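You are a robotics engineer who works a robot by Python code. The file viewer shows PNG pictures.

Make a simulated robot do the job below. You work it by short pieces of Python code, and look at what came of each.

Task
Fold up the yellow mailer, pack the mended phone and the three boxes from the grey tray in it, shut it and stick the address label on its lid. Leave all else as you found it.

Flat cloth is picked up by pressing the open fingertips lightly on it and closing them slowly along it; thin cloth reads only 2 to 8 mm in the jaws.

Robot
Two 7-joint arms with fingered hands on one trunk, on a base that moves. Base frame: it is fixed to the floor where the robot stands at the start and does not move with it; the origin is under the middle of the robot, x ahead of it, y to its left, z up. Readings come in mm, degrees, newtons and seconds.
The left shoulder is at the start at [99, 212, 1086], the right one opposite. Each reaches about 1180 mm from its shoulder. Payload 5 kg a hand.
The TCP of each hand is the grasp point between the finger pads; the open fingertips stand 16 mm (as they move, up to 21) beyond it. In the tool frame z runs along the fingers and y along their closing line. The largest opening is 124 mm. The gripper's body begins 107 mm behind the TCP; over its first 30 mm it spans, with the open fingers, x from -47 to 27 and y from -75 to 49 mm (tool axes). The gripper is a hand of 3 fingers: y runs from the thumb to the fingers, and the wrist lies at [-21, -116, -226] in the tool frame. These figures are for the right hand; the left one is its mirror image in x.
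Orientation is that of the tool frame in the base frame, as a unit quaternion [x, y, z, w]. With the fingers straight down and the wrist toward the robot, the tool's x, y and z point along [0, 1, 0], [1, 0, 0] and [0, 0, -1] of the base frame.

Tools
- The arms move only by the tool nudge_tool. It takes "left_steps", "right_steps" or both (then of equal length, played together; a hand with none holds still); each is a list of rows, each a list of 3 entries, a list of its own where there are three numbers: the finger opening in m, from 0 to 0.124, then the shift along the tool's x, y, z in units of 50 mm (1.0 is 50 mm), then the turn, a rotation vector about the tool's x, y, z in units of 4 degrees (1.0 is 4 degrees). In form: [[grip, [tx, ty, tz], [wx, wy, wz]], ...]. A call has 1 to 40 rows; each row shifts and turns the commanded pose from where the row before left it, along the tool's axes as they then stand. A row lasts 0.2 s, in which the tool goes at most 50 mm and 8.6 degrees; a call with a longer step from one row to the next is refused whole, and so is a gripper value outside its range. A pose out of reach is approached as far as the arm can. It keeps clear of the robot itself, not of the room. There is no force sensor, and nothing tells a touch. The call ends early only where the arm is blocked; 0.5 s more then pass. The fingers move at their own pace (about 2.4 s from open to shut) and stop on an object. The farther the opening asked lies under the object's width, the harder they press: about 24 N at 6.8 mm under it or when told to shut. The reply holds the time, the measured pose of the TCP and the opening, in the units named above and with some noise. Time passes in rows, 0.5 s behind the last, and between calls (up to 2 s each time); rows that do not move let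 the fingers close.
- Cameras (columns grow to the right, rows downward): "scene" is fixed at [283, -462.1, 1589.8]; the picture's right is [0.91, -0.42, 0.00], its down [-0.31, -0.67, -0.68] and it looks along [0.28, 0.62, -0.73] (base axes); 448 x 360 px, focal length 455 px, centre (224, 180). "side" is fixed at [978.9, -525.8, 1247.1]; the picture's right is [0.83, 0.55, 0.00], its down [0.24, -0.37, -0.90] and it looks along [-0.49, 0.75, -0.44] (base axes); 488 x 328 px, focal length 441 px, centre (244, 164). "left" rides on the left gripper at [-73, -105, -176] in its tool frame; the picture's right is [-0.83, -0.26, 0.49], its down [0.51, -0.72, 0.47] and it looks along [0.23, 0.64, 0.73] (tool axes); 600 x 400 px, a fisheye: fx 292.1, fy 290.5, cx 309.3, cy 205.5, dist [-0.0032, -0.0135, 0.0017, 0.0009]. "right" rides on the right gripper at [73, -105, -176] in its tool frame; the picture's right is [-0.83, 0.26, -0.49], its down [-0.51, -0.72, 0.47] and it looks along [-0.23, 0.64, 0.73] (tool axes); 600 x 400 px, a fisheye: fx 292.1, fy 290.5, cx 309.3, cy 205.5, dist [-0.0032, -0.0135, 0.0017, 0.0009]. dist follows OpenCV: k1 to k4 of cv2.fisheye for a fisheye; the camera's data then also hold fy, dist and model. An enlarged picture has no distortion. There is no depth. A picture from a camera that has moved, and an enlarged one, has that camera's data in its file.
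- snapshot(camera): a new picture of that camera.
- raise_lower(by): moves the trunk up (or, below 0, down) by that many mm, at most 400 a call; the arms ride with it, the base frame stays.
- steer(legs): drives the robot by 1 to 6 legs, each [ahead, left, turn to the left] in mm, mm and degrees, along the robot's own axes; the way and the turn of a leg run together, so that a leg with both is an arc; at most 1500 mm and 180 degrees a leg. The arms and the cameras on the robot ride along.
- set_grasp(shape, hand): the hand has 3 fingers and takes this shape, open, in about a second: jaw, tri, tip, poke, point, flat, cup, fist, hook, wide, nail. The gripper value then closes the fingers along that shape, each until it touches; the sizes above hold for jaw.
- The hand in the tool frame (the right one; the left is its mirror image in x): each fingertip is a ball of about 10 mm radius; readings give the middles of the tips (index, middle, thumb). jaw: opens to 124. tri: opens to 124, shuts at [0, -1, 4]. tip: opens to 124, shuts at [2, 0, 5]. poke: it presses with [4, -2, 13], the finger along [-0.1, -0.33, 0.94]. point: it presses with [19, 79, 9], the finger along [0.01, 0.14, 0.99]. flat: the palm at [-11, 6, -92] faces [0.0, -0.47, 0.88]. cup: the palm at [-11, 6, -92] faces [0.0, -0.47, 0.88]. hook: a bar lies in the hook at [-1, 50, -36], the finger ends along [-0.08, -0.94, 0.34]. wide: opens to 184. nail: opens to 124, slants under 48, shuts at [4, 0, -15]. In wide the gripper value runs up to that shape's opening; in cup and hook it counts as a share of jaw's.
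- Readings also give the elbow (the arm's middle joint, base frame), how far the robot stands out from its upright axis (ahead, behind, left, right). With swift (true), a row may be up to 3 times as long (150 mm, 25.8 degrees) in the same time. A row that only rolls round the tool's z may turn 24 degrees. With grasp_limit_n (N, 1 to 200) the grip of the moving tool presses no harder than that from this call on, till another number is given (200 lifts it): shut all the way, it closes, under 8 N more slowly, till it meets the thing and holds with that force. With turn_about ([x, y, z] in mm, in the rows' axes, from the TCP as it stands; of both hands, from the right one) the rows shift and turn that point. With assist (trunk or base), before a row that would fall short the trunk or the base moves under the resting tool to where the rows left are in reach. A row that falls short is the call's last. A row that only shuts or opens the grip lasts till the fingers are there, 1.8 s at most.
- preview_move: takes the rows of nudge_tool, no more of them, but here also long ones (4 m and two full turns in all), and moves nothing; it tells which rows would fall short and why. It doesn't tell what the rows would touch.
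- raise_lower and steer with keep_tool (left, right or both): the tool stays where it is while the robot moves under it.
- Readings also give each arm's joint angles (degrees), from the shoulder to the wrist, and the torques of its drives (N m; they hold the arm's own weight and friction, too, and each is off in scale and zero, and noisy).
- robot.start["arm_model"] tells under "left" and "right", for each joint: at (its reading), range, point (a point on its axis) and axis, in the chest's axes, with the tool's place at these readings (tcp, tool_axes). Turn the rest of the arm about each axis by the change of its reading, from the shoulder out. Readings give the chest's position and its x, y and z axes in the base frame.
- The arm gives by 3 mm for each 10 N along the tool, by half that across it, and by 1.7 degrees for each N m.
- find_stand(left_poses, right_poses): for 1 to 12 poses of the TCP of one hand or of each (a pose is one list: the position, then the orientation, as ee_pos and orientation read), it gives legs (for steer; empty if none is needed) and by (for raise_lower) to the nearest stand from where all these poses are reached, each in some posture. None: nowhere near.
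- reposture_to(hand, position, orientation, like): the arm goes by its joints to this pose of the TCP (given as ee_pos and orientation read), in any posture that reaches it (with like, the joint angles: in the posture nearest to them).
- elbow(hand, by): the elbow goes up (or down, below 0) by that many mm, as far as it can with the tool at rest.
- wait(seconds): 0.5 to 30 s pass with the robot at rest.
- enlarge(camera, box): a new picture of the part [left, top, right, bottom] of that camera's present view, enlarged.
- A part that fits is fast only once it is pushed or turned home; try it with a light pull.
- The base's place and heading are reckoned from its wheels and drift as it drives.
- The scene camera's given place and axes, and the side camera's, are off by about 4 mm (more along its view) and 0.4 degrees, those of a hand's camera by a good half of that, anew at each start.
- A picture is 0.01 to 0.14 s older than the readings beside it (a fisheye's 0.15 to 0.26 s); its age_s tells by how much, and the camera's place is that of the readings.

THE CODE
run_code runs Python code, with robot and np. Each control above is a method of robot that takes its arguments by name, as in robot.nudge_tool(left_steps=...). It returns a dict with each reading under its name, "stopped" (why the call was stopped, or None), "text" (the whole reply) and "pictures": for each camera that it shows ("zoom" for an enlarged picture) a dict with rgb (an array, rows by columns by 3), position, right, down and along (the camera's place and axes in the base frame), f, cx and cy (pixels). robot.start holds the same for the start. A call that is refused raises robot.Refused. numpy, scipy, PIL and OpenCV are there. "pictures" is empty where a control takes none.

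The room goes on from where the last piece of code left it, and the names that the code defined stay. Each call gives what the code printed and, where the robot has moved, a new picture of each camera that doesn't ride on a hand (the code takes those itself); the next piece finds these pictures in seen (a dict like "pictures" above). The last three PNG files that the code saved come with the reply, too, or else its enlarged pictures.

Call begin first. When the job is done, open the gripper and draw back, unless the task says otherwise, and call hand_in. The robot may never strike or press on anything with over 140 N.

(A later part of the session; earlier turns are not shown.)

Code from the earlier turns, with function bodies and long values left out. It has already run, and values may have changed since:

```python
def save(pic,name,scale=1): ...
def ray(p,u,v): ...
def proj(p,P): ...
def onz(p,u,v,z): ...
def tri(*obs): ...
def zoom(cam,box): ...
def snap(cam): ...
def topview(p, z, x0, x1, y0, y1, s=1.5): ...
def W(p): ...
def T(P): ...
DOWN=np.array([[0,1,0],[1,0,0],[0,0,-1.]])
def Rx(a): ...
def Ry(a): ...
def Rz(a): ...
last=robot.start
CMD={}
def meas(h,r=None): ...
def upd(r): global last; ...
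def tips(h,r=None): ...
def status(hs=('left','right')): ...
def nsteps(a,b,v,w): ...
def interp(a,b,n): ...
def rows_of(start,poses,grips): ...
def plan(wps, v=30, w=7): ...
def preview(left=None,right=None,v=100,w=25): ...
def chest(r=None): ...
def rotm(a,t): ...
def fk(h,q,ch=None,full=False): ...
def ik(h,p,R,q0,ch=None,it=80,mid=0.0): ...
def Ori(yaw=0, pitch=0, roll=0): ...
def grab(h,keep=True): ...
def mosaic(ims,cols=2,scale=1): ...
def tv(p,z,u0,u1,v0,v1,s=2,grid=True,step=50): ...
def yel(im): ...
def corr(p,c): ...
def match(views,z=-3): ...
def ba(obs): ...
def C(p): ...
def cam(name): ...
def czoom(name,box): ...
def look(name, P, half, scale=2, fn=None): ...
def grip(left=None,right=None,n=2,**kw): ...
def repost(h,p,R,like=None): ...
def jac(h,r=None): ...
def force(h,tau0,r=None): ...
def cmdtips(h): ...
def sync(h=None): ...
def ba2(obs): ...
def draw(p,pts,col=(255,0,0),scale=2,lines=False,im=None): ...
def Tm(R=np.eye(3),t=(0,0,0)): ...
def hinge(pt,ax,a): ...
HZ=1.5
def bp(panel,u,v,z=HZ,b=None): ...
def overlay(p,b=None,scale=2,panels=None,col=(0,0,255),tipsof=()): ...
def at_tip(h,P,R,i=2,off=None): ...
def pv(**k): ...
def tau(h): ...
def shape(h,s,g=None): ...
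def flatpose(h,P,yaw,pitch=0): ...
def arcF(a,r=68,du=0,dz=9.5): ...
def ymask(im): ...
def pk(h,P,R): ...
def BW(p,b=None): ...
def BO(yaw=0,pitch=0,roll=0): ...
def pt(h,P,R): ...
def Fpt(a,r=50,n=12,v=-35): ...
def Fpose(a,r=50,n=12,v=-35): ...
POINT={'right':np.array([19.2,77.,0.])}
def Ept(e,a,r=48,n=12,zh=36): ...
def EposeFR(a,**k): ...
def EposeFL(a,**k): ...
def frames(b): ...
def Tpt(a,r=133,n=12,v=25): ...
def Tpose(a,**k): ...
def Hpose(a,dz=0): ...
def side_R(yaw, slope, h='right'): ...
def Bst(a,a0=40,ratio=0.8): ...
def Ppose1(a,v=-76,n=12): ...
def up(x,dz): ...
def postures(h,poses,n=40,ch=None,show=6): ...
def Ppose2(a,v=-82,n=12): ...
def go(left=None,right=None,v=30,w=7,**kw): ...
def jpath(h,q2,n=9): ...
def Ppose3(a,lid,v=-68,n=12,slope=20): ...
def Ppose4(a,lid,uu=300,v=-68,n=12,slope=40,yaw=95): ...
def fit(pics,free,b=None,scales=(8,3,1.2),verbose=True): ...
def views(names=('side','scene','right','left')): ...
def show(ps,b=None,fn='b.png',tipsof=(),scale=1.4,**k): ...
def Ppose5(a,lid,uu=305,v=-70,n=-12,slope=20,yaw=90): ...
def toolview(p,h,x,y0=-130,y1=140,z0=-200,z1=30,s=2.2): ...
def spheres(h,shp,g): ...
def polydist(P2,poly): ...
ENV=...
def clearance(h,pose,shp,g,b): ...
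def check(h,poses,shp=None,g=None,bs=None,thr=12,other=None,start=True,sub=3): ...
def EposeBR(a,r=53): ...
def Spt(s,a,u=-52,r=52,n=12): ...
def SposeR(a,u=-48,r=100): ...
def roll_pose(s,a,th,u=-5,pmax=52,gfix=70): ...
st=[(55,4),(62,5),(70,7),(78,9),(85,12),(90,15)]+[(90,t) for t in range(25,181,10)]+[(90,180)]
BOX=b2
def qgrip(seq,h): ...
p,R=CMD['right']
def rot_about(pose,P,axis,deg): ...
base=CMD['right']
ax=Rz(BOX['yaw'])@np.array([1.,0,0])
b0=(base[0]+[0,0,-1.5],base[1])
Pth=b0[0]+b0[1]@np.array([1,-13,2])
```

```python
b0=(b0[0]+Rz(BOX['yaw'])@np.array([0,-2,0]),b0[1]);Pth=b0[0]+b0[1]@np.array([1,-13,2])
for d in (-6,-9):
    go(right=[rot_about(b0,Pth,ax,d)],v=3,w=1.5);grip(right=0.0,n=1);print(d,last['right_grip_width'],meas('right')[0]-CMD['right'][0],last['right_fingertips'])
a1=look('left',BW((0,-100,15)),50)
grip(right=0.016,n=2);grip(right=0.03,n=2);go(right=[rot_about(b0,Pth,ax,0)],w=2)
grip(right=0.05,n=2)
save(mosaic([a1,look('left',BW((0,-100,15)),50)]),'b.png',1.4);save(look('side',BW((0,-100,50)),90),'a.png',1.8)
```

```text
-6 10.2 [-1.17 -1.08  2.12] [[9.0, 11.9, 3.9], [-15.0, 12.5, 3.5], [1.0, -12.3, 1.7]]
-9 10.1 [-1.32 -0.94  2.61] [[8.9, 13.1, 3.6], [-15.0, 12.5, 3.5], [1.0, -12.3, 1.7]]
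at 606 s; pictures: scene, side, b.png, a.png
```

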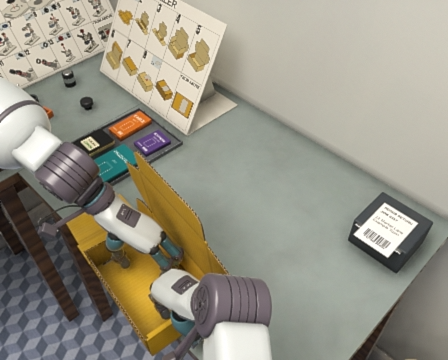

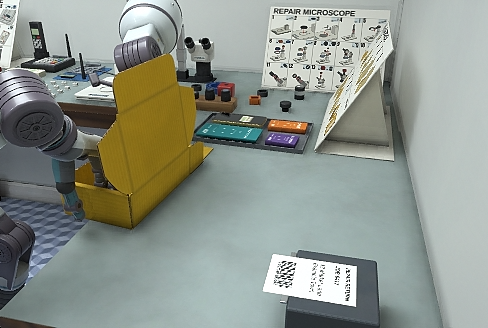

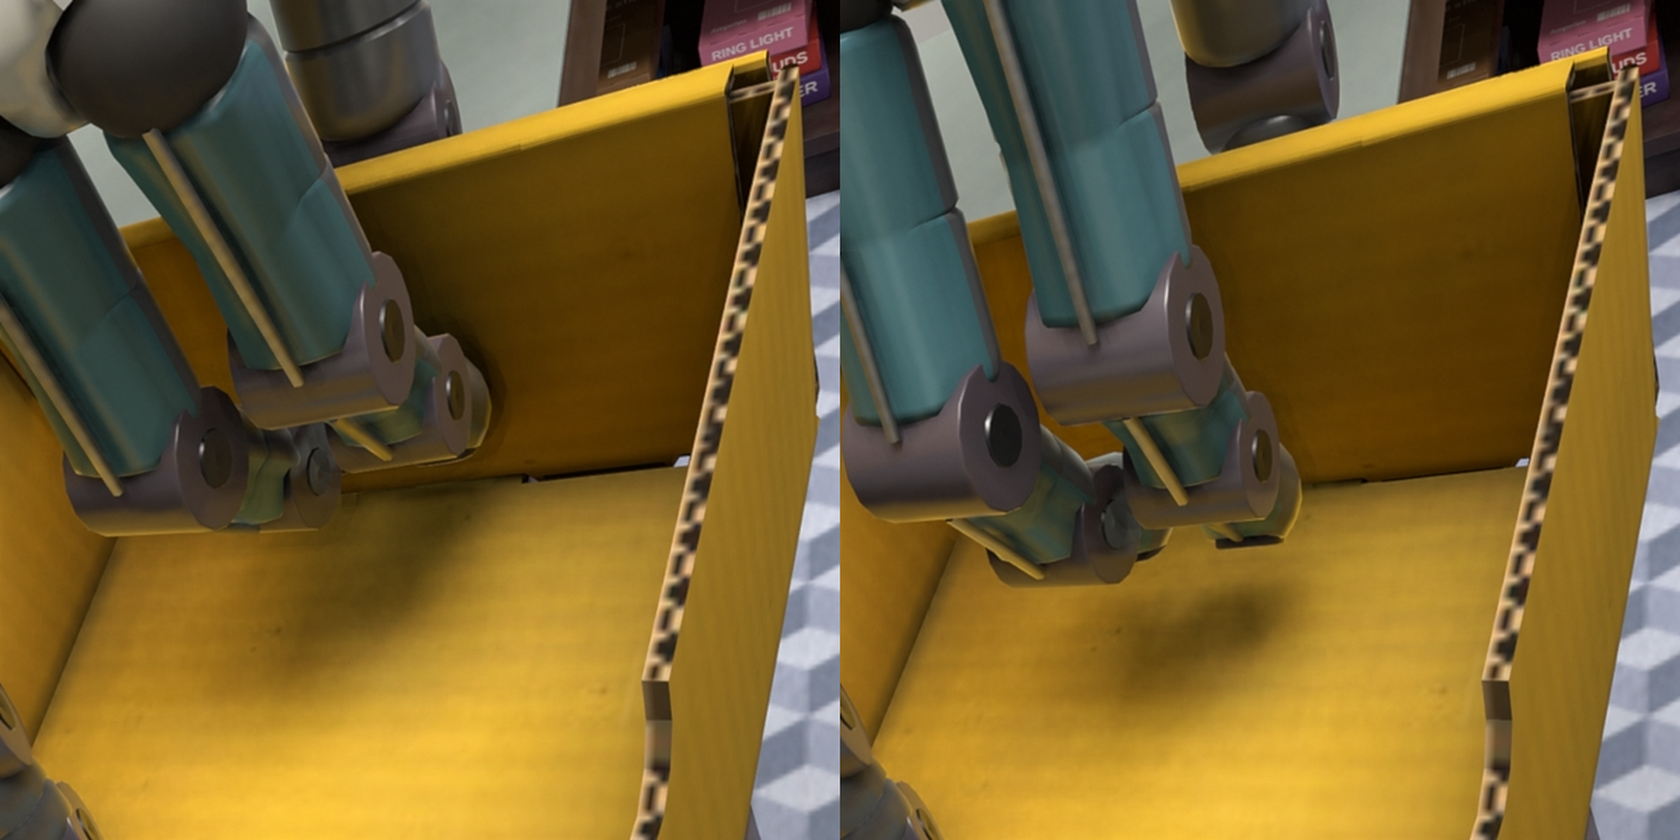

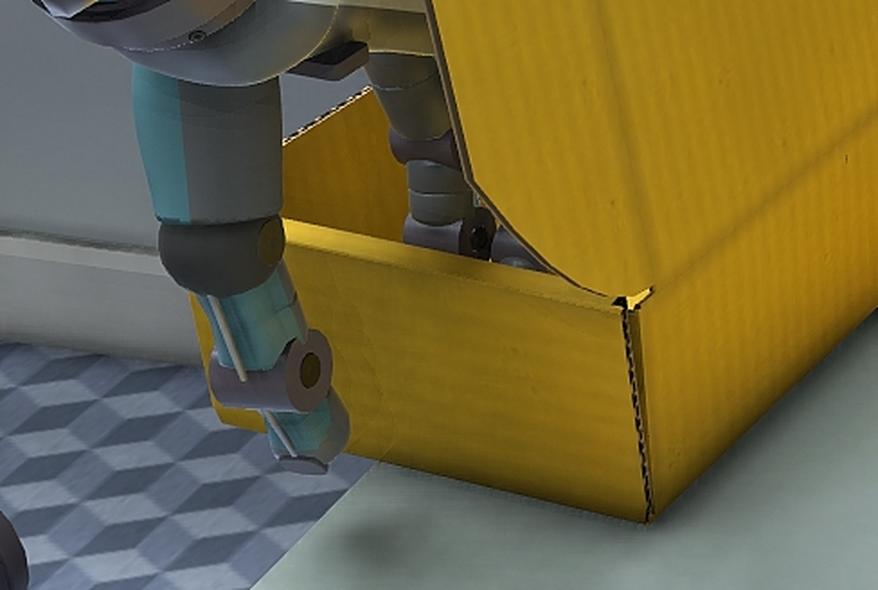

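```python
BOX.update(R=90,iR=180,B=88)
p,R=CMD['right'];wr=[(p+[-8,0,45],R),(p+[-30,-30,90],R),(p+[-60,-120,150],BO(70,25))]
check('right',wr,thr=8);go(right=wr,v=15)
shape('right','point')
ps=views();BOX=fit(ps,['u','v','yaw','B','lid','F'],scales=(4,1.5));show(ps,BOX,'a.png',scale=1.2)
def Lpose(l,B=None,v=-72,n=-11): return pt('right',bp('lid',270,v,HZ-n,{**BOX,'lid':l,'B':B or BOX['B']}),BO(40,50))
ll=[BOX['lid']+12,BOX['lid'],0,-10,-20,-30,-38]
check('right',[Lpose(l) for l in ll],bs=[{**BOX,'lid':min(l,BOX['lid'])} for l in ll]);check('right',[Lpose(ll[0])]);pv(right=[Lpose(l) for l in ll])
```

```text
right clearances <8: {}
right point 119.0 [[18.9, 78.1, -0.1], [-13.6, -8.8, -69.1], [23.1, 37.4, -33.2]]
{'u': -149.1, 'v': 9.8, 'yaw': -7.4, 'B': 86.7, 'lid': 8.4, 'F': 86.0} inliers 0.54
right clearances <12: {'lid': (-0.7, 'idxtip', 1), 'tuck': (8.4, 'idx2', 1), 'dR': (8.7, 'mid1', 6)}
right clearances <12: {}
right hand would fall short: row 1, 2, 3, 4, 5, 6, 7 (row 1: joint 5 at its end (1 is at the shoulder); short by 36.0 mm and 9.0 degrees; another posture of the arm reaches the last pose; with assist the robot looks for a place from which the rows are in reach)
at 617 s; pictures: scene, side, a.png
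```

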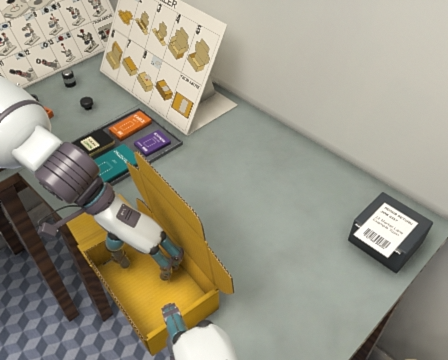

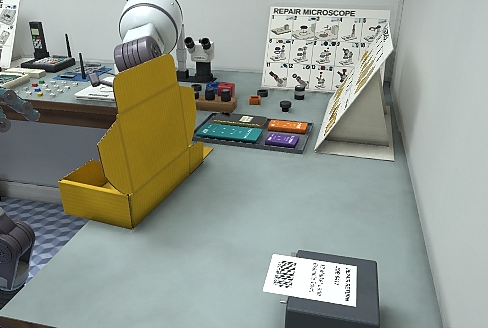

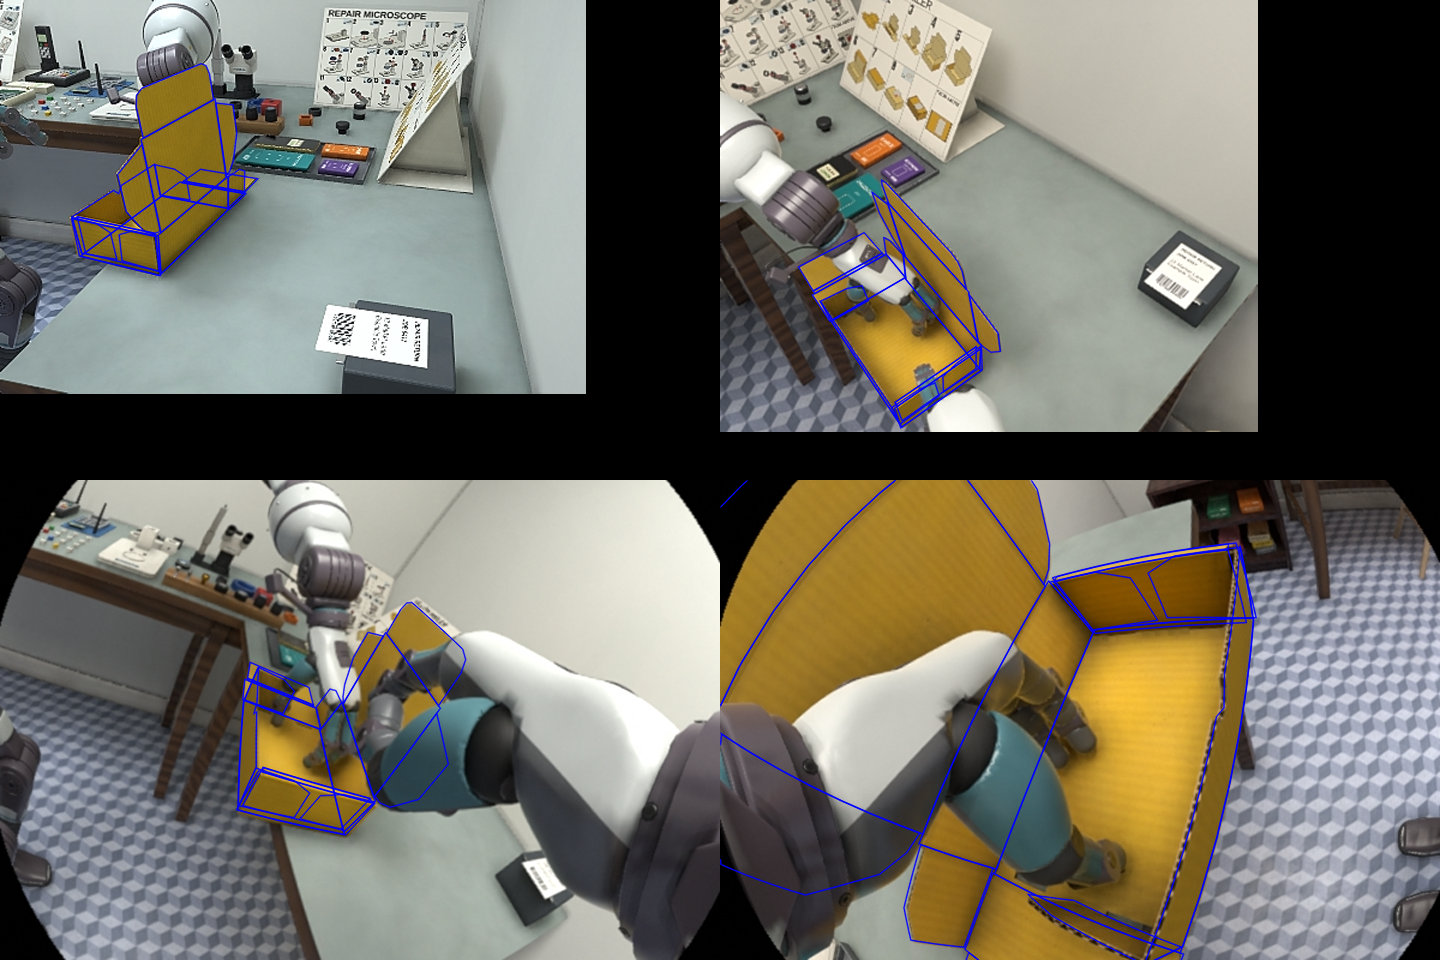

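```python
import inspect
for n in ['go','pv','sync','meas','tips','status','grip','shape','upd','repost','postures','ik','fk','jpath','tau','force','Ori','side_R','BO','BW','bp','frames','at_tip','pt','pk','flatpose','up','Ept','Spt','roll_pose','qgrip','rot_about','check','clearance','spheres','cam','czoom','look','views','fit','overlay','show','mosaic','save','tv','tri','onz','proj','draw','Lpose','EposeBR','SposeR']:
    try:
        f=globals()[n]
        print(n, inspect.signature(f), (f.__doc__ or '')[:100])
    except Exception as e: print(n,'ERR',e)
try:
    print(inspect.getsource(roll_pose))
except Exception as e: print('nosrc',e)
print(BOX); print(st); print(POINT, HZ); print(ENV)
status()
```

```text
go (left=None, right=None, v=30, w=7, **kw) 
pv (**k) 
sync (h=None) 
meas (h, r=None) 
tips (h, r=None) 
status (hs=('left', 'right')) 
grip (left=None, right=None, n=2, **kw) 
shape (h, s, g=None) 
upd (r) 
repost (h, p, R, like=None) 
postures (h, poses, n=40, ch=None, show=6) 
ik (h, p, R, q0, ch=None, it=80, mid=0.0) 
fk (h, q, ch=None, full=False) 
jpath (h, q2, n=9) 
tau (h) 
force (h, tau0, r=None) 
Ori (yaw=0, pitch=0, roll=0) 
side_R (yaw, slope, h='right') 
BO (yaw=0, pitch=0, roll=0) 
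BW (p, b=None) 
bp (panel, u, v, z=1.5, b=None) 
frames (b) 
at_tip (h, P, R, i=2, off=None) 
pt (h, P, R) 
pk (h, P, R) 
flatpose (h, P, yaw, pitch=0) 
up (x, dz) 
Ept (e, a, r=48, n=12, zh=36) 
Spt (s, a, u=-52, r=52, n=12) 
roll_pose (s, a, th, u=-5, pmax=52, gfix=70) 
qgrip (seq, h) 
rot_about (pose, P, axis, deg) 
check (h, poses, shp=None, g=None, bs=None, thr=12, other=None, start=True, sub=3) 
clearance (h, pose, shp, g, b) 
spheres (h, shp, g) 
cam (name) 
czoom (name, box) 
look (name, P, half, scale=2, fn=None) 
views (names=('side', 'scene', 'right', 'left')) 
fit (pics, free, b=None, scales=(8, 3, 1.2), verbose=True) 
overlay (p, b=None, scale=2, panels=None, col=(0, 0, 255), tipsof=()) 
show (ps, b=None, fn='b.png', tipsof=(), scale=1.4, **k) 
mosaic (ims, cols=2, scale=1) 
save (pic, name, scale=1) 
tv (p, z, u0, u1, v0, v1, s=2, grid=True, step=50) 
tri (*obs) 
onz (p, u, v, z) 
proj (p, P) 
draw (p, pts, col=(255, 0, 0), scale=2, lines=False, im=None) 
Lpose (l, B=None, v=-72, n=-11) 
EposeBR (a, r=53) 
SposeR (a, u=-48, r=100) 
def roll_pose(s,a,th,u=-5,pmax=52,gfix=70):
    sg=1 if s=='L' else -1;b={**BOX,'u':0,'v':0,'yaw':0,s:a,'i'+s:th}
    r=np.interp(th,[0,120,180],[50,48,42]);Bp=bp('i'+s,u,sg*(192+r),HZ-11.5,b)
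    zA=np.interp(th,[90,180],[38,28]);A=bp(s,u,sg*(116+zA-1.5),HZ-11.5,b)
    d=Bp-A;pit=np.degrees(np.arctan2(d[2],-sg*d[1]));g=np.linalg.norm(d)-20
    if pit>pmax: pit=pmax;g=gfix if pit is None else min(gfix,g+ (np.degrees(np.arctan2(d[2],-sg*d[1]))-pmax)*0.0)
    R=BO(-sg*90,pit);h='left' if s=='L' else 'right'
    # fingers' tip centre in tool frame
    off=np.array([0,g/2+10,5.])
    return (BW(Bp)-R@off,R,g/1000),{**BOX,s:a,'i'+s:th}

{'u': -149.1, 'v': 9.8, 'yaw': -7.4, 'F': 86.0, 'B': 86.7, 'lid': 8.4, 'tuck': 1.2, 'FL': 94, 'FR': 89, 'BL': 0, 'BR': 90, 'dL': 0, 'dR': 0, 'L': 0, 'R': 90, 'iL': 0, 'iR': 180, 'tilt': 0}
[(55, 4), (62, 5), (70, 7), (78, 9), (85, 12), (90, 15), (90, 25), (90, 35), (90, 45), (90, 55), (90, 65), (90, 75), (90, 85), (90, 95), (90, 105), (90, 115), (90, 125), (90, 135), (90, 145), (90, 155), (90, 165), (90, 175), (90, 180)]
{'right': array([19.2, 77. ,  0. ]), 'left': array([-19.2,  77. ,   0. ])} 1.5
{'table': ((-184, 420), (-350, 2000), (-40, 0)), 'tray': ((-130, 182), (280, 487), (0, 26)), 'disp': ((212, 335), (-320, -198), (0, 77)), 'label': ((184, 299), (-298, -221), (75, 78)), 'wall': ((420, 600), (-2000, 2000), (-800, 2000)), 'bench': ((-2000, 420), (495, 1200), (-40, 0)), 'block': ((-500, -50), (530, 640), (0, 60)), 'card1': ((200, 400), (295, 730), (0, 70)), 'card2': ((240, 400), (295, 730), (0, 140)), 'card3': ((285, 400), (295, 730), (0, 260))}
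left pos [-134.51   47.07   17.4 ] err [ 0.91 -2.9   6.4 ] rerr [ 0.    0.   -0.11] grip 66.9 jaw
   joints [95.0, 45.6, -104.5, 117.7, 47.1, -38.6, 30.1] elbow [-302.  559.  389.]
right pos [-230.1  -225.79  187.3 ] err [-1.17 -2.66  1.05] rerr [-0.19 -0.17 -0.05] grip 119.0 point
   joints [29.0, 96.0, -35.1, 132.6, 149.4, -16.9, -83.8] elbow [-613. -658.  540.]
at 617 s; pictures: none, as the robot has not moved
```

```python
ps=views(); show(ps)
```

```text
at 617 s; pictures: b.png
```

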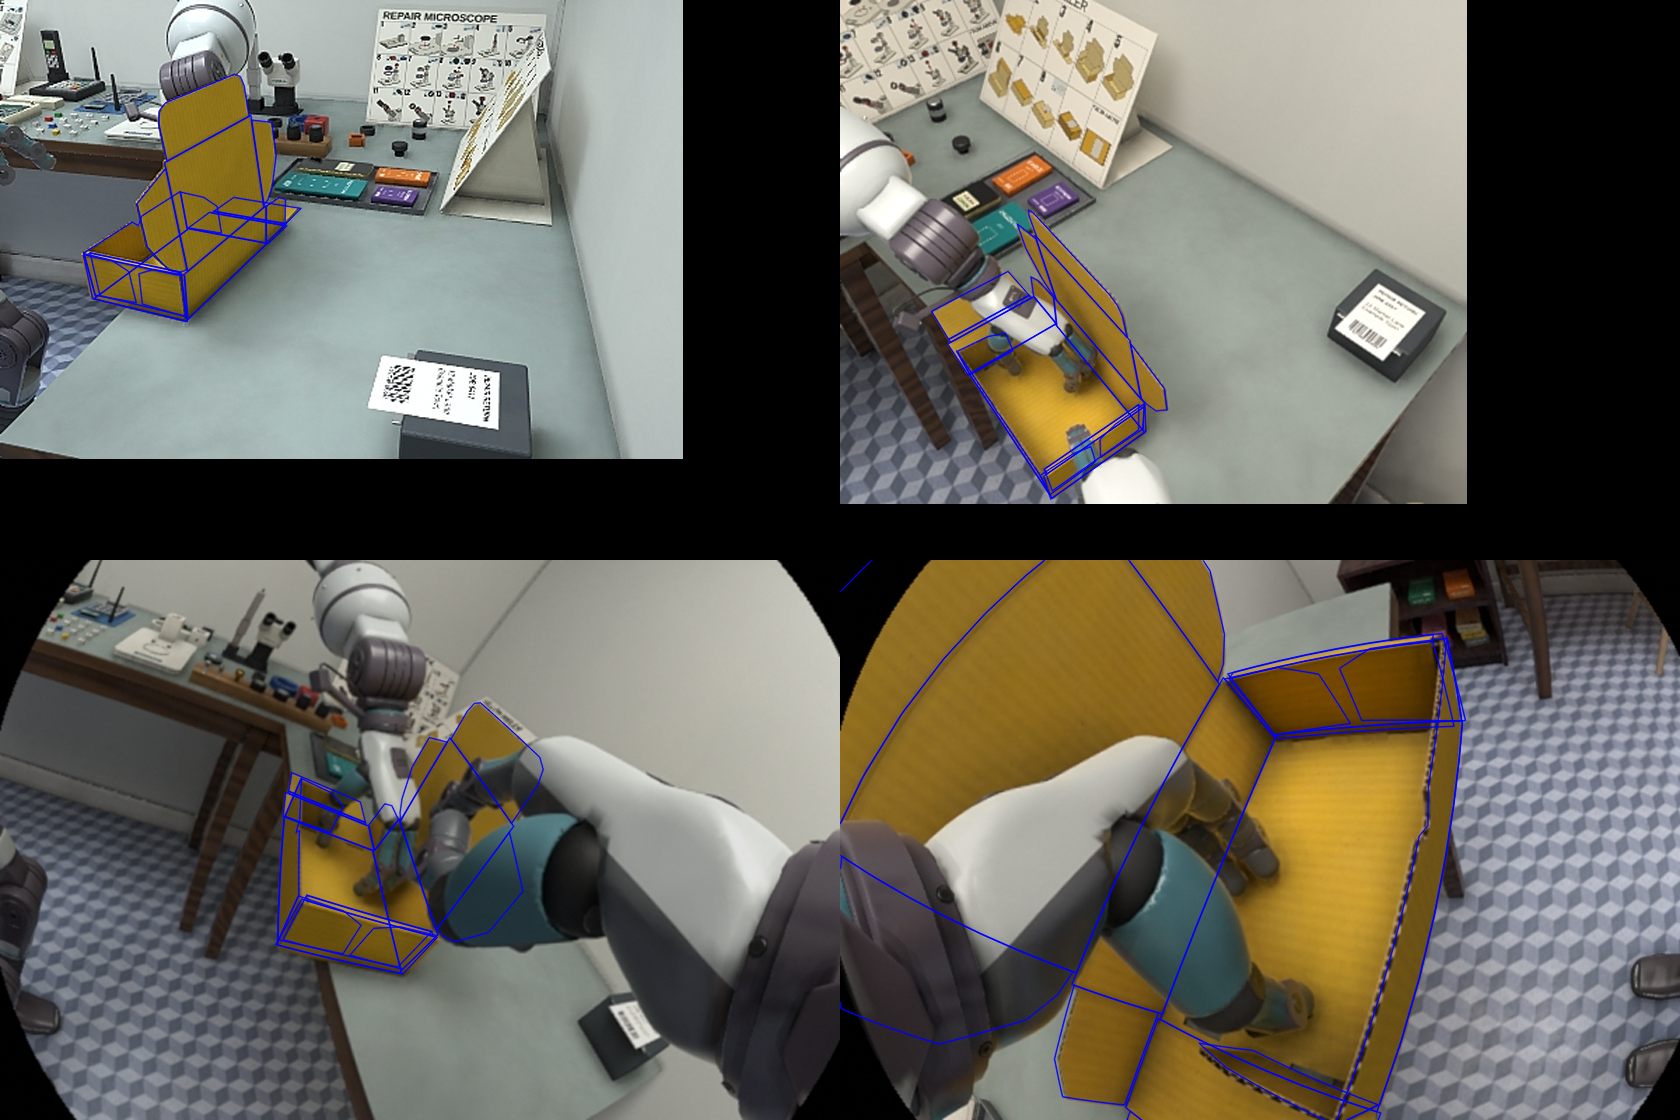

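```python
def Lpose(l,yaw=60,pit=35,v=-85,n=-11,uu=265): return pt('right',bp('lid',uu,v,HZ-n,{**BOX,'lid':l}),BO(yaw,pit))
ls=[22,10,0,-10,-20,-30,-38,-44]
for yaw,pit in [(70,25),(60,30),(55,35),(60,40),(50,30),(45,25)]:
    seq=[Lpose(l,yaw,pit) for l in ls]
    print(yaw,pit,seq[0][0].round(),seq[-1][0].round())
    check('right',seq,bs=[{**BOX,'lid':min(l,8.4)} for l in ls],thr=15)
    pv(right=seq)
```

```text
70 25 [-147. -149.  150.] [ -17. -166.  129.]
right clearances <15: {'dR': (0.4, 'mid1', 1), 'lid': (-0.5, 'idxtip', 2), 'tuck': (2.6, 'idx2', 2)}
every row is in reach
60 30 [-157. -143.  144.] [ -27. -160.  123.]
right clearances <15: {'lid': (-0.6, 'idxtip', 2), 'tuck': (6.0, 'idx2', 2), 'dR': (3.3, 'mid1', 2)}
every row is in reach
55 35 [-160. -138.  138.] [ -30. -155.  117.]
right clearances <15: {'lid': (-0.6, 'idxtip', 2), 'tuck': (8.4, 'idx2', 2), 'dR': (6.2, 'mid1', 7)}
every row is in reach
60 40 [-152. -137.  133.] [ -22. -154.  112.]
right clearances <15: {'lid': (-0.5, 'idxtip', 2), 'tuck': (8.3, 'idx2', 2), 'dR': (-2.2, 'mid1', 7)}
every row is in reach
50 30 [-168. -137.  144.] [ -38. -154.  123.]
right clearances <15: {'lid': (-0.7, 'idxtip', 2), 'tuck': (8.0, 'idx2', 2), 'dR': (8.4, 'idx2', 2)}
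every row is in reach
45 25 [-175. -136.  150.] [ -45. -153.  129.]
right clearances <15: {'lid': (-0.8, 'idxtip', 2), 'tuck': (7.6, 'idx2', 2), 'dR': (9.2, 'idx2', 2)}
every row is in reach
at 617 s; pictures: scene, side
```

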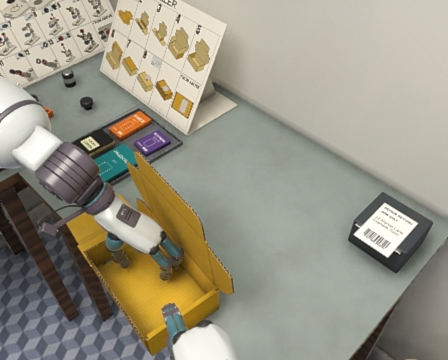

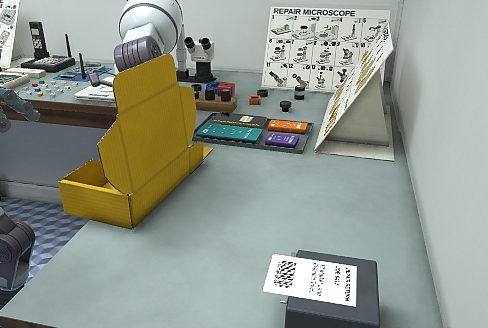

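```python
LP=lambda l: Lpose(l,50,30)
check('right',[LP(24)],thr=15)
go(right=[LP(24)],v=25)
go(right=[LP(l) for l in (15,8,0,-10,-20,-30)],v=10)
status()
BOX['lid']=-30
ps=views(); show(ps,tipsof=('right',))
```

```text
right clearances <15: {}
left pos [-134.51   47.07   17.5 ] err [ 0.91 -2.9   6.5 ] rerr [ 0.    0.   -0.11] grip 67.0 jaw
   joints [95.3, 45.7, -104.4, 117.9, 47.2, -38.8, 30.1] elbow [-298.  559.  386.]
right pos [ -63.75 -153.18  142.  ] err [-1.99 -1.96  2.03] rerr [-0.12 -0.31  0.1 ] grip 119.0 point
   joints [34.0, 58.7, -27.0, 122.9, 58.3, -28.6, -1.8] elbow [-556. -586.  251.]
at 622 s; pictures: scene, side, b.png
```

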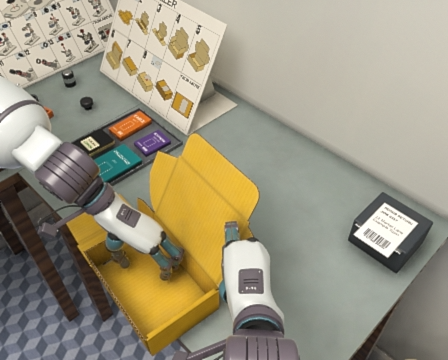

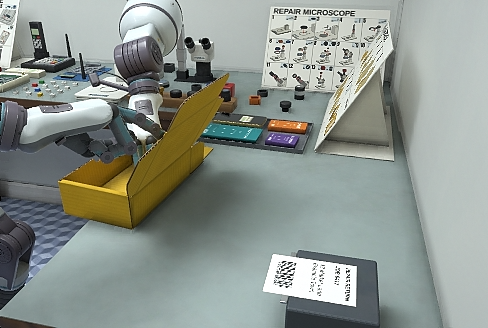

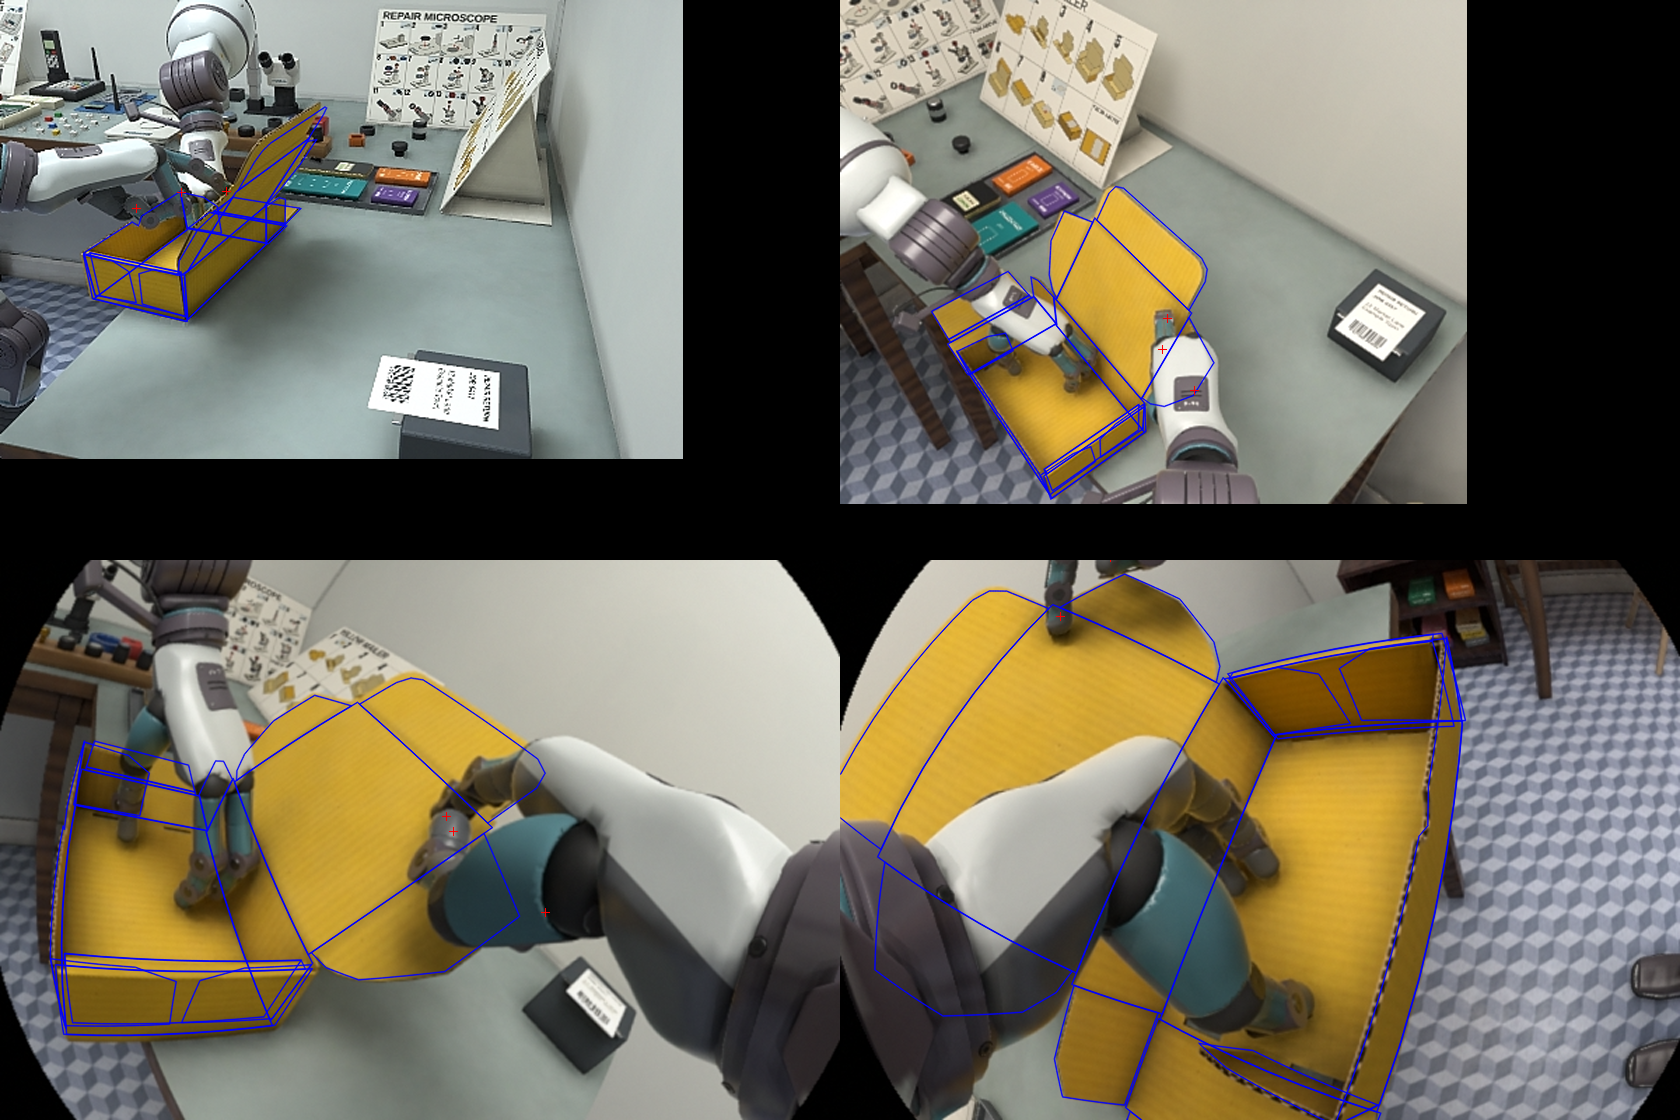

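```python
seq=[LP(l) for l in (-38,-44,-50)]
check('right',seq,bs=[{**BOX,'lid':l} for l in (-38,-44,-50)],thr=15)
go(right=seq,v=10)
go(right=[LP(l) for l in (-40,-30,-20,-10,0,12)],v=14)
BOX['lid']=-14
ps=views(); b=fit(ps,['lid','B','u','v','yaw']); show(ps,b)
print(b)
```

```text
right clearances <15: {'lid': (-0.2, 'idxtip', 0), 'tuck': (13.6, 'idxtip', 0), 'dR': (11.9, 'idx2', 0)}
{'lid': -25.0, 'B': 86.6, 'u': -149.5, 'v': 8.8, 'yaw': -7.4} inliers 0.53
{'u': -149.5, 'v': 8.8, 'yaw': -7.4, 'F': 86.0, 'B': 86.6, 'lid': -25.0, 'tuck': 1.2, 'FL': 94, 'FR': 89, 'BL': 0, 'BR': 90, 'dL': 0, 'dR': 0, 'L': 0, 'R': 90, 'iL': 0, 'iR': 180, 'tilt': 0}
at 627 s; pictures: scene, side, b.png
```

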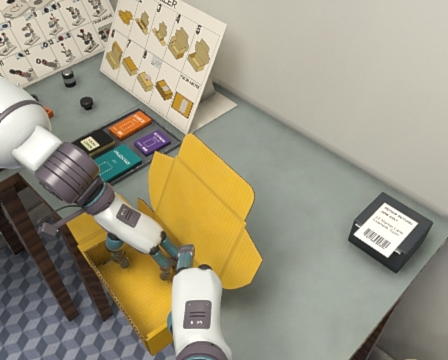

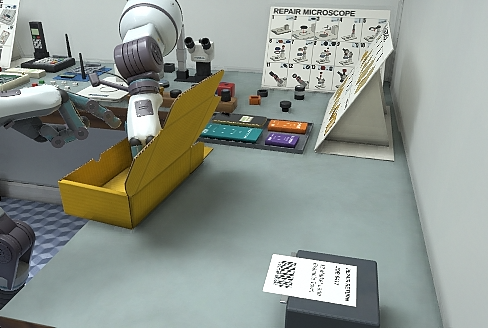

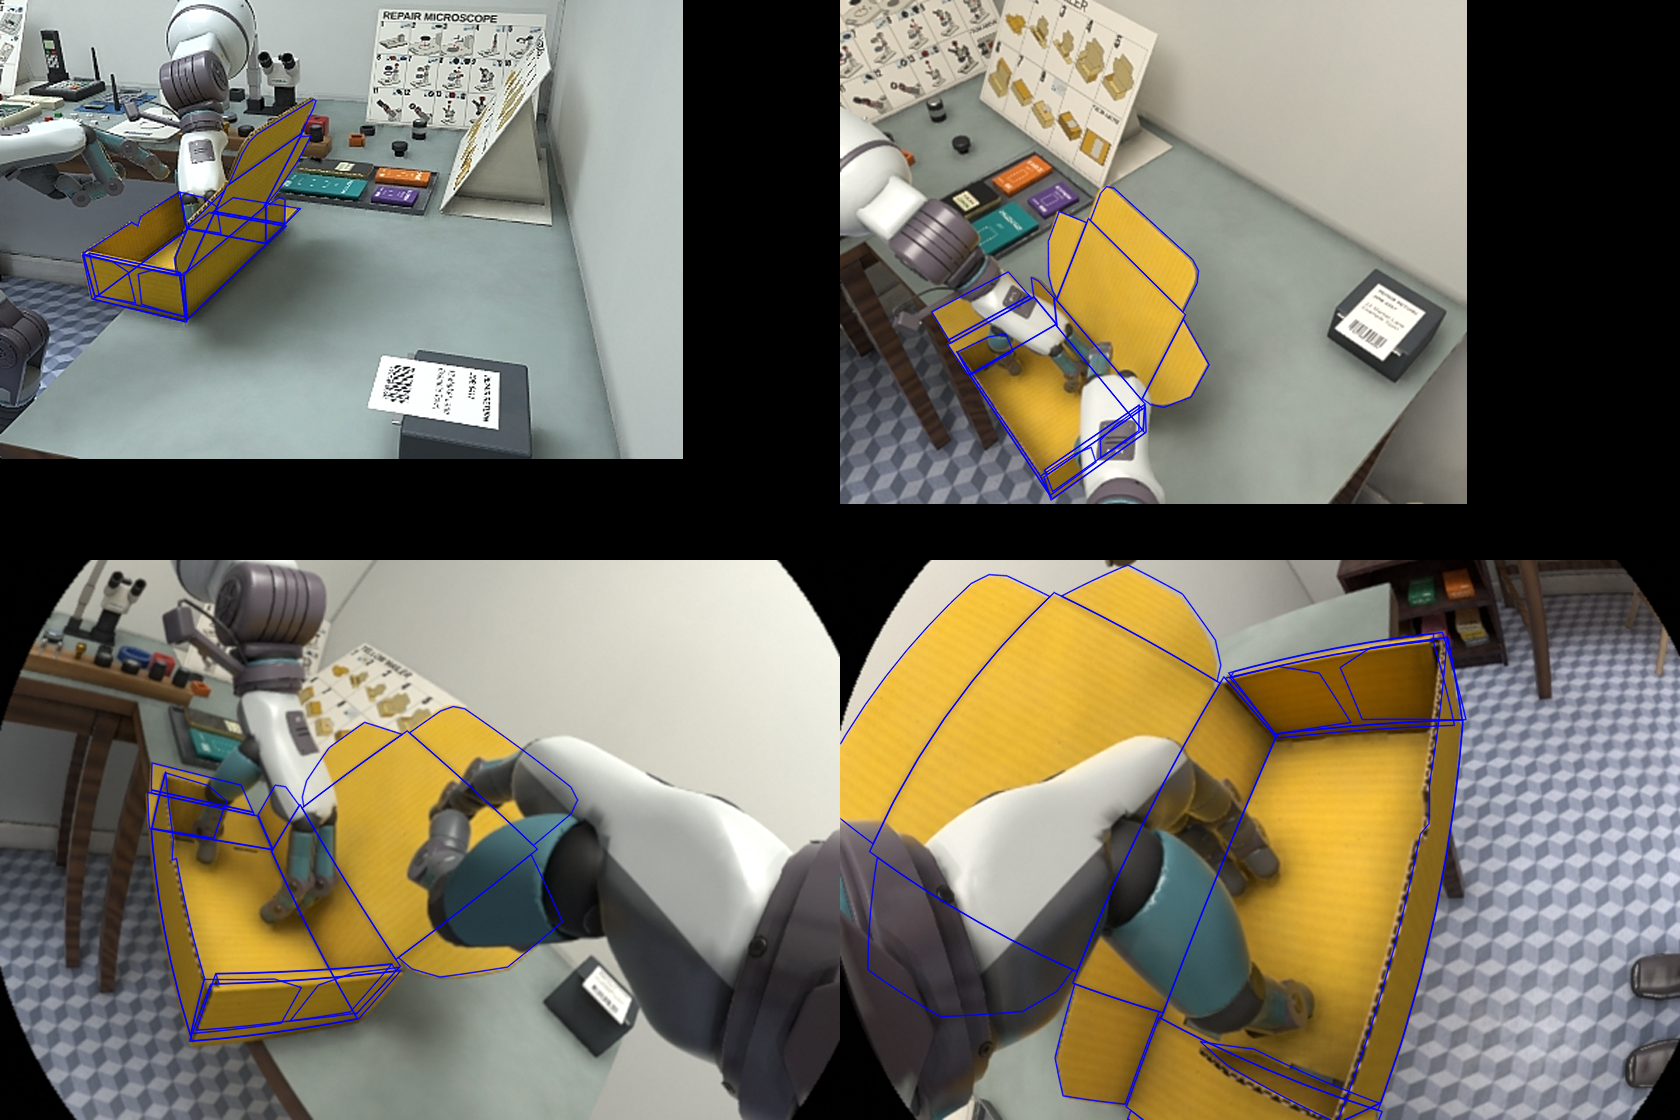

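```python
BOX.update(b); BOX0=dict(BOX)
def EposeBL(a,r=53): return pt('left',Ept('BL',a,r=r,zh=17),BO(-np.interp(a,[0,90,135],[95,76,74]),15))
def SposeL(a,u=-48,r=100,yaw=-55): return pt('left',Spt('L',a,u=u,r=r),Ori(yaw,np.interp(a,[0,90],[58,45])))
far=((np.array([-300,-600,400.]),DOWN),'jaw',0.07)
for (u_,v_,y_) in [(-150,0,7),(-150,-20,7),(-145,-10,10)]:
    BOX.update(u=u_,v=v_,yaw=y_)
    print('---',u_,v_,y_)
    holdR=(BW((0,-35,12)),BO(62,0))
    oth=(holdR,'jaw',0.07)
    As=[-15,0,30,60,90,115,137]
    seq=[EposeBL(a) for a in As]
    check('left',seq,'point',0,bs=[{**BOX,'BL':max(a,0)} for a in As],other=oth,start=False)
    postures('left',seq,n=12,show=2)
    As=[-12,0,20,45,70,93]
    seq=[SposeL(a) for a in As]
    check('left',seq,'point',0,bs=[{**BOX,'BL':90,'L':max(a,0)} for a in As],other=oth,start=False)
    postures('left',seq,n=12,show=2)
    BOX['BL']=90
    rp=[roll_pose('L',a,th) for a,th in st]
    check('left',[x[0] for x in rp],'jaw',0.07,bs=[x[1] for x in rp],other=oth,start=False)
    postures('left',[x[0][:2] for x in rp],n=8,show=2)
    check('right',[holdR],'jaw',0.07,other=far,start=False)
    postures('right',[holdR],n=8,show=2)
    BOX['BL']=0
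BOX.update(BOX0)
```

```text
--- -150 0 7
left clearances <12: {'table': (7.7, 'idxtip', 0), 'tray': (9.9, 'mid2', 1), 'BL': (0.0, 'idxtip', 5), 'L': (7.2, 'idxtip', 2), 'base': (8.9, 'idxtip', 6)}
margin 29 [ 48.  44. -31.  90.  98. -73. -73.] [ 33.  48. -31. 115.  75. -49. -38.] elbow [-459.  556.  191.] [-548.  584.  182.]
margin 29 [ 66.  55. -62.  90. 117. -56. -79.] [ 45.  57. -48. 115.  79. -38. -34.] elbow [-420.  612.  294.] [-510.  624.  247.]
left clearances <12: {'iL': (-12.8, 'idx1', 1), 'bench': (-46.7, 'wrist', 2), 'block': (-11.5, 'wrist', 2)}
margin 20 [  7.  49. -26.  94.  -6.  48.  37.] [ 11.  64. -31. 124.  -5.  12.  45.] elbow [-697.  591.  182.] [-656.  662.  277.]
margin 20 [ 22.  60. -53.  94.  20.  49.  17.] [ 21.  70. -45. 124.  29.  14.  14.] elbow [-621.  639.  238.] [-619.  679.  312.]
left clearances <12: {'iL': (-8.1, 'mid2', 0), 'L': (1.0, 'thbtip', 21), 'FL': (-1.6, 'idxtip', 22), 'BL': (3.0, 'midtip', 22), 'sL': (11.2, 'thb2', 22)}
margin 26 [ 19.  31.   2. 102. 119. -79. -83.] [ 54.  48. -51. 118.  73. -64. -32.] elbow [-634.  490.   95.] [-441.  575.  224.]
margin 20 [ 40.  65. -49. 102. -16.  54.  64.] [  64.   52.  -64.  118. -104.   56.  151.] elbow [-550.  663.  296.] [-414.  596.  274.]
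right clearances <12: {'base': (-5.8, 'idxtip', 0), 'table': (-2.8, 'idxtip', 0)}
margin 27 [ 72.  51. -76. 117.  63. -48.  -6.] [ 72.  51. -76. 117.  63. -48.  -6.] elbow [-384. -532.  295.] [-384. -532.  295.]
margin 27 [ 40.  33. -33. 117.  55. -75. -24.] [ 40.  33. -33. 117.  55. -75. -24.] elbow [-490. -430.  120.] [-490. -430.  120.]
--- -150 -20 7
left clearances <12: {'table': (7.7, 'idxtip', 0), 'BL': (0.0, 'idxtip', 5), 'L': (7.2, 'idxtip', 2), 'base': (8.9, 'idxtip', 6)}
margin 28 [ 52.  46. -40.  91. 102. -67. -72.] [ 37.  49. -38. 115.  74. -46. -34.] elbow [-444.  571.  216.] [-529.  589.  193.]
margin 28 [ 70.  54. -68.  91. 118. -53. -78.] [ 49.  56. -53. 115.  76. -36. -30.] elbow [-407.  610.  305.] [-493.  621.  251.]
left clearances <12: {'iL': (-12.8, 'idx1', 1), 'bench': (-26.7, 'wrist', 2), 'block': (8.4, 'wrist', 2)}
margin 19 [ 10.  51. -33.  95.   0.  45.  31.] [ 15.  64. -36. 125.   3.  10.  37.] elbow [-679.  600.  190.] [-642.  660.  272.]
margin 19 [ 33.  62. -68.  95.  31.  50.   8.] [ 28.  69. -53. 125.  43.  13.  -0.] elbow [-581.  645.  253.] [-599.  677.  310.]
left clearances <12: {'iL': (-8.1, 'mid2', 0), 'L': (1.0, 'thbtip', 21), 'FL': (-1.6, 'idxtip', 22), 'BL': (3.0, 'midtip', 22), 'sL': (11.2, 'thb2', 22)}
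margin 26 [ 19.  32.  -1. 103. 119. -76. -83.] [ 56.  46. -53. 118.  71. -64. -29.] elbow [-633.  491.   95.] [-429.  564.  219.]
margin 19 [ 43.  65. -52. 103. -15.  51.  63.] [  61.   48.  -60.  118. -107.   60.  152.] elbow [-541.  660.  295.] [-414.  576.  246.]
right clearances <12: {'base': (-5.8, 'idxtip', 0), 'table': (-2.8, 'idxtip', 0)}
margin 27 [ 80.  54. -86. 117.  66. -42.  -5.] [ 80.  54. -86. 117.  66. -42.  -5.] elbow [-376. -548.  337.] [-376. -548.  337.]
margin 27 [ 52.  46. -50. 117.  62. -61. -17.] [ 52.  46. -50. 117.  62. -61. -17.] elbow [-450. -510.  208.] [-450. -510.  208.]
--- -145 -10 10
left clearances <12: {'table': (7.7, 'idxtip', 0), 'BL': (0.0, 'idxtip', 5), 'L': (7.2, 'idxtip', 2), 'base': (8.9, 'idxtip', 6)}
margin 27 [ 46.  45. -31.  93.  97. -70. -70.] [ 32.  48. -32. 117.  70. -48. -32.] elbow [-472.  563.  191.] [-553.  581.  178.]
margin 27 [ 67.  57. -65.  93. 117. -51. -76.] [ 47.  58. -53. 117.  73. -34. -25.] elbow [-427.  621.  305.] [-504.  628.  257.]
left clearances <12: {'iL': (-12.8, 'idx1', 1), 'bench': (-32.6, 'wrist', 2), 'block': (2.6, 'wrist', 2)}
margin 20 [ 13.  55. -40.  95.   9.  46.  25.] [ 16.  66. -38. 124.  14.  11.  27.] elbow [-660.  619.  210.] [-635.  667.  285.]
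margin 20 [ 31.  62. -66.  95.  29.  50.   9.] [ 27.  70. -52. 124.  41.  14.   2.] elbow [-590.  646.  253.] [-602.  679.  315.]
left clearances <12: {'iL': (-8.1, 'mid2', 0), 'L': (1.0, 'thbtip', 21), 'FL': (-1.6, 'idxtip', 22), 'BL': (3.0, 'midtip', 22), 'sL': (11.2, 'thb2', 22)}
margin 25 [ 16.  34.  -0. 105. 121. -72. -84.] [ 54.  47. -51. 119.  69. -64. -27.] elbow [-652.  507.  106.] [-441.  569.  216.]
margin 17 [ 23.  56. -25. 105. -33.  54.  77.] [  52.   46.  -49.  119. -111.   65.  152.] elbow [-607.  629.  225.] [-445.  565.  209.]
right clearances <12: {'base': (-5.8, 'idxtip', 0), 'table': (-2.8, 'idxtip', 0)}
margin 29 [  96.   51. -105.  115.   70.  -33.   -4.] [  96.   51. -105.  115.   70.  -33.   -4.] elbow [-328. -534.  402.] [-328. -534.  402.]
margin 29 [ 61.  48. -61. 115.  66. -56. -17.] [ 61.  48. -61. 115.  66. -56. -17.] elbow [-414. -520.  247.] [-414. -520.  247.]
at 627 s; pictures: none, as the robot has not moved
```

```python
for (u_,v_,y_,sy) in [(-150,-55,7,-42),(-150,-40,7,-35),(-150,-70,7,-50)]:
    BOX.update(u=u_,v=v_,yaw=y_)
    print('---',u_,v_,y_,sy)
    holdR=(BW((0,-35,12)),BO(62,0))
    oth=(holdR,'jaw',0.07)
    As=[-15,0,30,60,90,115,137]
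    seq=[EposeBL(a) for a in As]
    check('left',seq,'point',0,bs=[{**BOX,'BL':max(a,0)} for a in As],other=oth,start=False)
    postures('left',seq,n=8,show=1)
    As=[-12,0,20,45,70,93]
    seq=[SposeL(a,yaw=sy) for a in As]
    check('left',seq,'point',0,bs=[{**BOX,'BL':90,'L':max(a,0)} for a in As],other=oth,start=False,thr=30)
    postures('left',seq,n=12,show=2)
    BOX['BL']=90
    rp=[roll_pose('L',a,th) for a,th in st]
    check('left',[x[0] for x in rp],'jaw',0.07,bs=[x[1] for x in rp],other=oth,start=False)
    postures('left',[x[0][:2] for x in rp],n=8,show=2)
    postures('right',[holdR],n=8,show=1)
    BOX['BL']=0
BOX.update(BOX0)
```

```text
--- -150 -55 7 -42
left clearances <12: {'table': (7.7, 'idxtip', 0), 'BL': (0.0, 'idxtip', 5), 'L': (7.2, 'idxtip', 2), 'base': (8.9, 'idxtip', 6)}
margin 28 [ 52.  44. -40.  92.  98. -66. -69.] [ 39.  46. -40. 116.  69. -47. -29.] elbow [-437.  554.  203.] [-514.  571.  180.]
left clearances <30: {'sL': (15.2, 'idxtip', 1), 'iL': (-12.8, 'idx1', 1), 'table': (29.4, 'idxtip', 0), 'L': (21.7, 'idxtip', 1), 'FL': (25.1, 'idxtip', 5)}
margin 13 [  6.  49. -36. 102.  22.  36.   5.] [ -0.  45. -22. 131.  32.  -6.  -5.] elbow [-709.  586.  180.] [-746.  569.  171.]
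margin 13 [  -4.    3.   13.  102.  114.  -57. -110.] [ -7.  19.  -3. 131.  74. -32. -59.] elbow [-824.  277.   63.] [-835.  391.   93.]
left clearances <12: {'iL': (-8.1, 'mid2', 0), 'L': (1.0, 'thbtip', 21), 'FL': (-1.6, 'idxtip', 22), 'BL': (3.0, 'midtip', 22), 'sL': (11.2, 'thb2', 22)}
margin 27 [ 20.  36.  -8. 105. 122. -68. -85.] [ 58.  43. -56. 117.  68. -64. -26.] elbow [-624.  517.  112.] [-409.  543.  212.]
margin 18 [ 24.  48. -22. 105. -44.  57.  86.] [  52.   39.  -48.  117. -114.   70.  152.] elbow [-598.  585.  174.] [-430.  521.  176.]
margin 27 [ 74.  57. -79. 117.  69. -44. -12.] [ 74.  57. -79. 117.  69. -44. -12.] elbow [-408. -566.  329.] [-408. -566.  329.]
--- -150 -40 7 -35
left clearances <12: {'table': (7.7, 'idxtip', 0), 'BL': (0.0, 'idxtip', 5), 'L': (7.2, 'idxtip', 2), 'base': (8.9, 'idxtip', 6)}
margin 28 [ 48.  41. -32.  91.  95. -72. -70.] [ 36.  45. -35. 116.  70. -49. -33.] elbow [-450.  540.  180.] [-530.  567.  170.]
left clearances <30: {'sL': (15.3, 'idxtip', 1), 'iL': (-12.2, 'idx1', 1), 'table': (29.3, 'idxtip', 0), 'L': (21.8, 'idxtip', 1), 'FL': (25.1, 'idxtip', 5)}
margin 11 [ -8.  30. -11. 104. -12.  32.  30.] [ -5.  42. -20. 133. -11.  -8.  35.] elbow [-819.  476.  127.] [-779.  550.  166.]
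margin 11 [  39.   61.  -86.  104. -112.  -57.  151.] [ 34.  66. -71. 133. -70. -36. 108.] elbow [-564.  640.  250.] [-582.  663.  286.]
left clearances <12: {'iL': (-8.1, 'mid2', 0), 'L': (1.0, 'thbtip', 21), 'FL': (-1.6, 'idxtip', 22), 'BL': (3.0, 'midtip', 22), 'sL': (11.2, 'thb2', 22)}
margin 26 [ 19.  36.  -7. 104. 123. -69. -85.] [ 57.  44. -55. 118.  70. -64. -27.] elbow [-626.  519.  114.] [-417.  552.  215.]
margin 18 [ 32.  58. -37. 104. -28.  52.  73.] [  56.   44.  -53.  118. -111.   65.  152.] elbow [-566.  635.  242.] [-421.  549.  208.]
margin 27 [ 88.  56. -96. 117.  68. -37.  -5.] [ 88.  56. -96. 117.  68. -37.  -5.] elbow [-369. -559.  377.] [-369. -559.  377.]
--- -150 -70 7 -50
left clearances <12: {'table': (7.7, 'idxtip', 0), 'BL': (0.0, 'idxtip', 5), 'L': (7.2, 'idxtip', 2), 'base': (8.9, 'idxtip', 6)}
margin 27 [ 60.  47. -53.  92. 104. -59. -69.] [ 45.  49. -49. 116.  67. -42. -25.] elbow [-415.  573.  241.] [-489.  581.  201.]
left clearances <30: {'L': (21.6, 'idxtip', 1), 'sL': (15.2, 'idxtip', 1), 'iL': (-12.8, 'idx1', 1), 'table': (29.4, 'idxtip', 0), 'FL': (25.1, 'idxtip', 5)}
margin 16 [  4.  42. -26.  99.  -8.  38.  33.] [ 12.  55. -35. 128.  -6.  -1.  40.] elbow [-725.  551.  149.] [-664.  620.  212.]
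margin 16 [ 17.  54. -48.  99.  23.  40.   8.] [ 12.  55. -34. 128.  35.  -1.  -1.] elbow [-647.  610.  198.] [-666.  618.  210.]
left clearances <12: {'iL': (-8.1, 'mid2', 0), 'L': (1.0, 'thbtip', 21), 'FL': (-1.6, 'idxtip', 22), 'BL': (3.0, 'midtip', 22), 'sL': (11.2, 'thb2', 22)}
margin 16 [ 28.  51. -29. 106. -39.  53.  82.] [  50.   36.  -46.  117. -116.   72.  152.] elbow [-580.  603.  196.] [-431.  500.  158.]
margin 1 [  92.   64. -115.  106. -159.  -46. -148.] [ 129.   28. -146.  117. -132.    4. -145.] elbow [-419.  654.  403.] [-215.  446.  593.]
margin 27 [  94.   59. -103.  117.   72.  -33.   -9.] [  94.   59. -103.  117.   72.  -33.   -9.] elbow [-377. -573.  405.] [-377. -573.  405.]
at 627 s; pictures: none, as the robot has not moved
```

```python
def pinchR(b=None,z=42,u=0,pit=10):
    b=b or BOX; return (BW((u,-112.5,z),b),Ori(b['yaw']+90,pit))
P0=pinchR()
mid=(np.array([-175,-160,190.]),BO(70,20))
check('right',[mid],thr=15); pv(right=[mid,up(P0,90),P0])
go(right=[mid])
shape('right','jaw',0.04)
tb={**BOX,'u':-150,'v':-70,'yaw':7}
check('right',[up(P0,90),P0],thr=12)
pv(right=[up(P0,90),P0,pinchR(tb)])
```

```text
right clearances <15: {}
every row is in reach
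right jaw 40.5 [[8.7, 29.3, 4.7], [-15.6, 29.9, 5.2], [0.2, -31.0, 3.4]]
right clearances <12: {}
every row is in reach
at 632 s; pictures: scene, side
```

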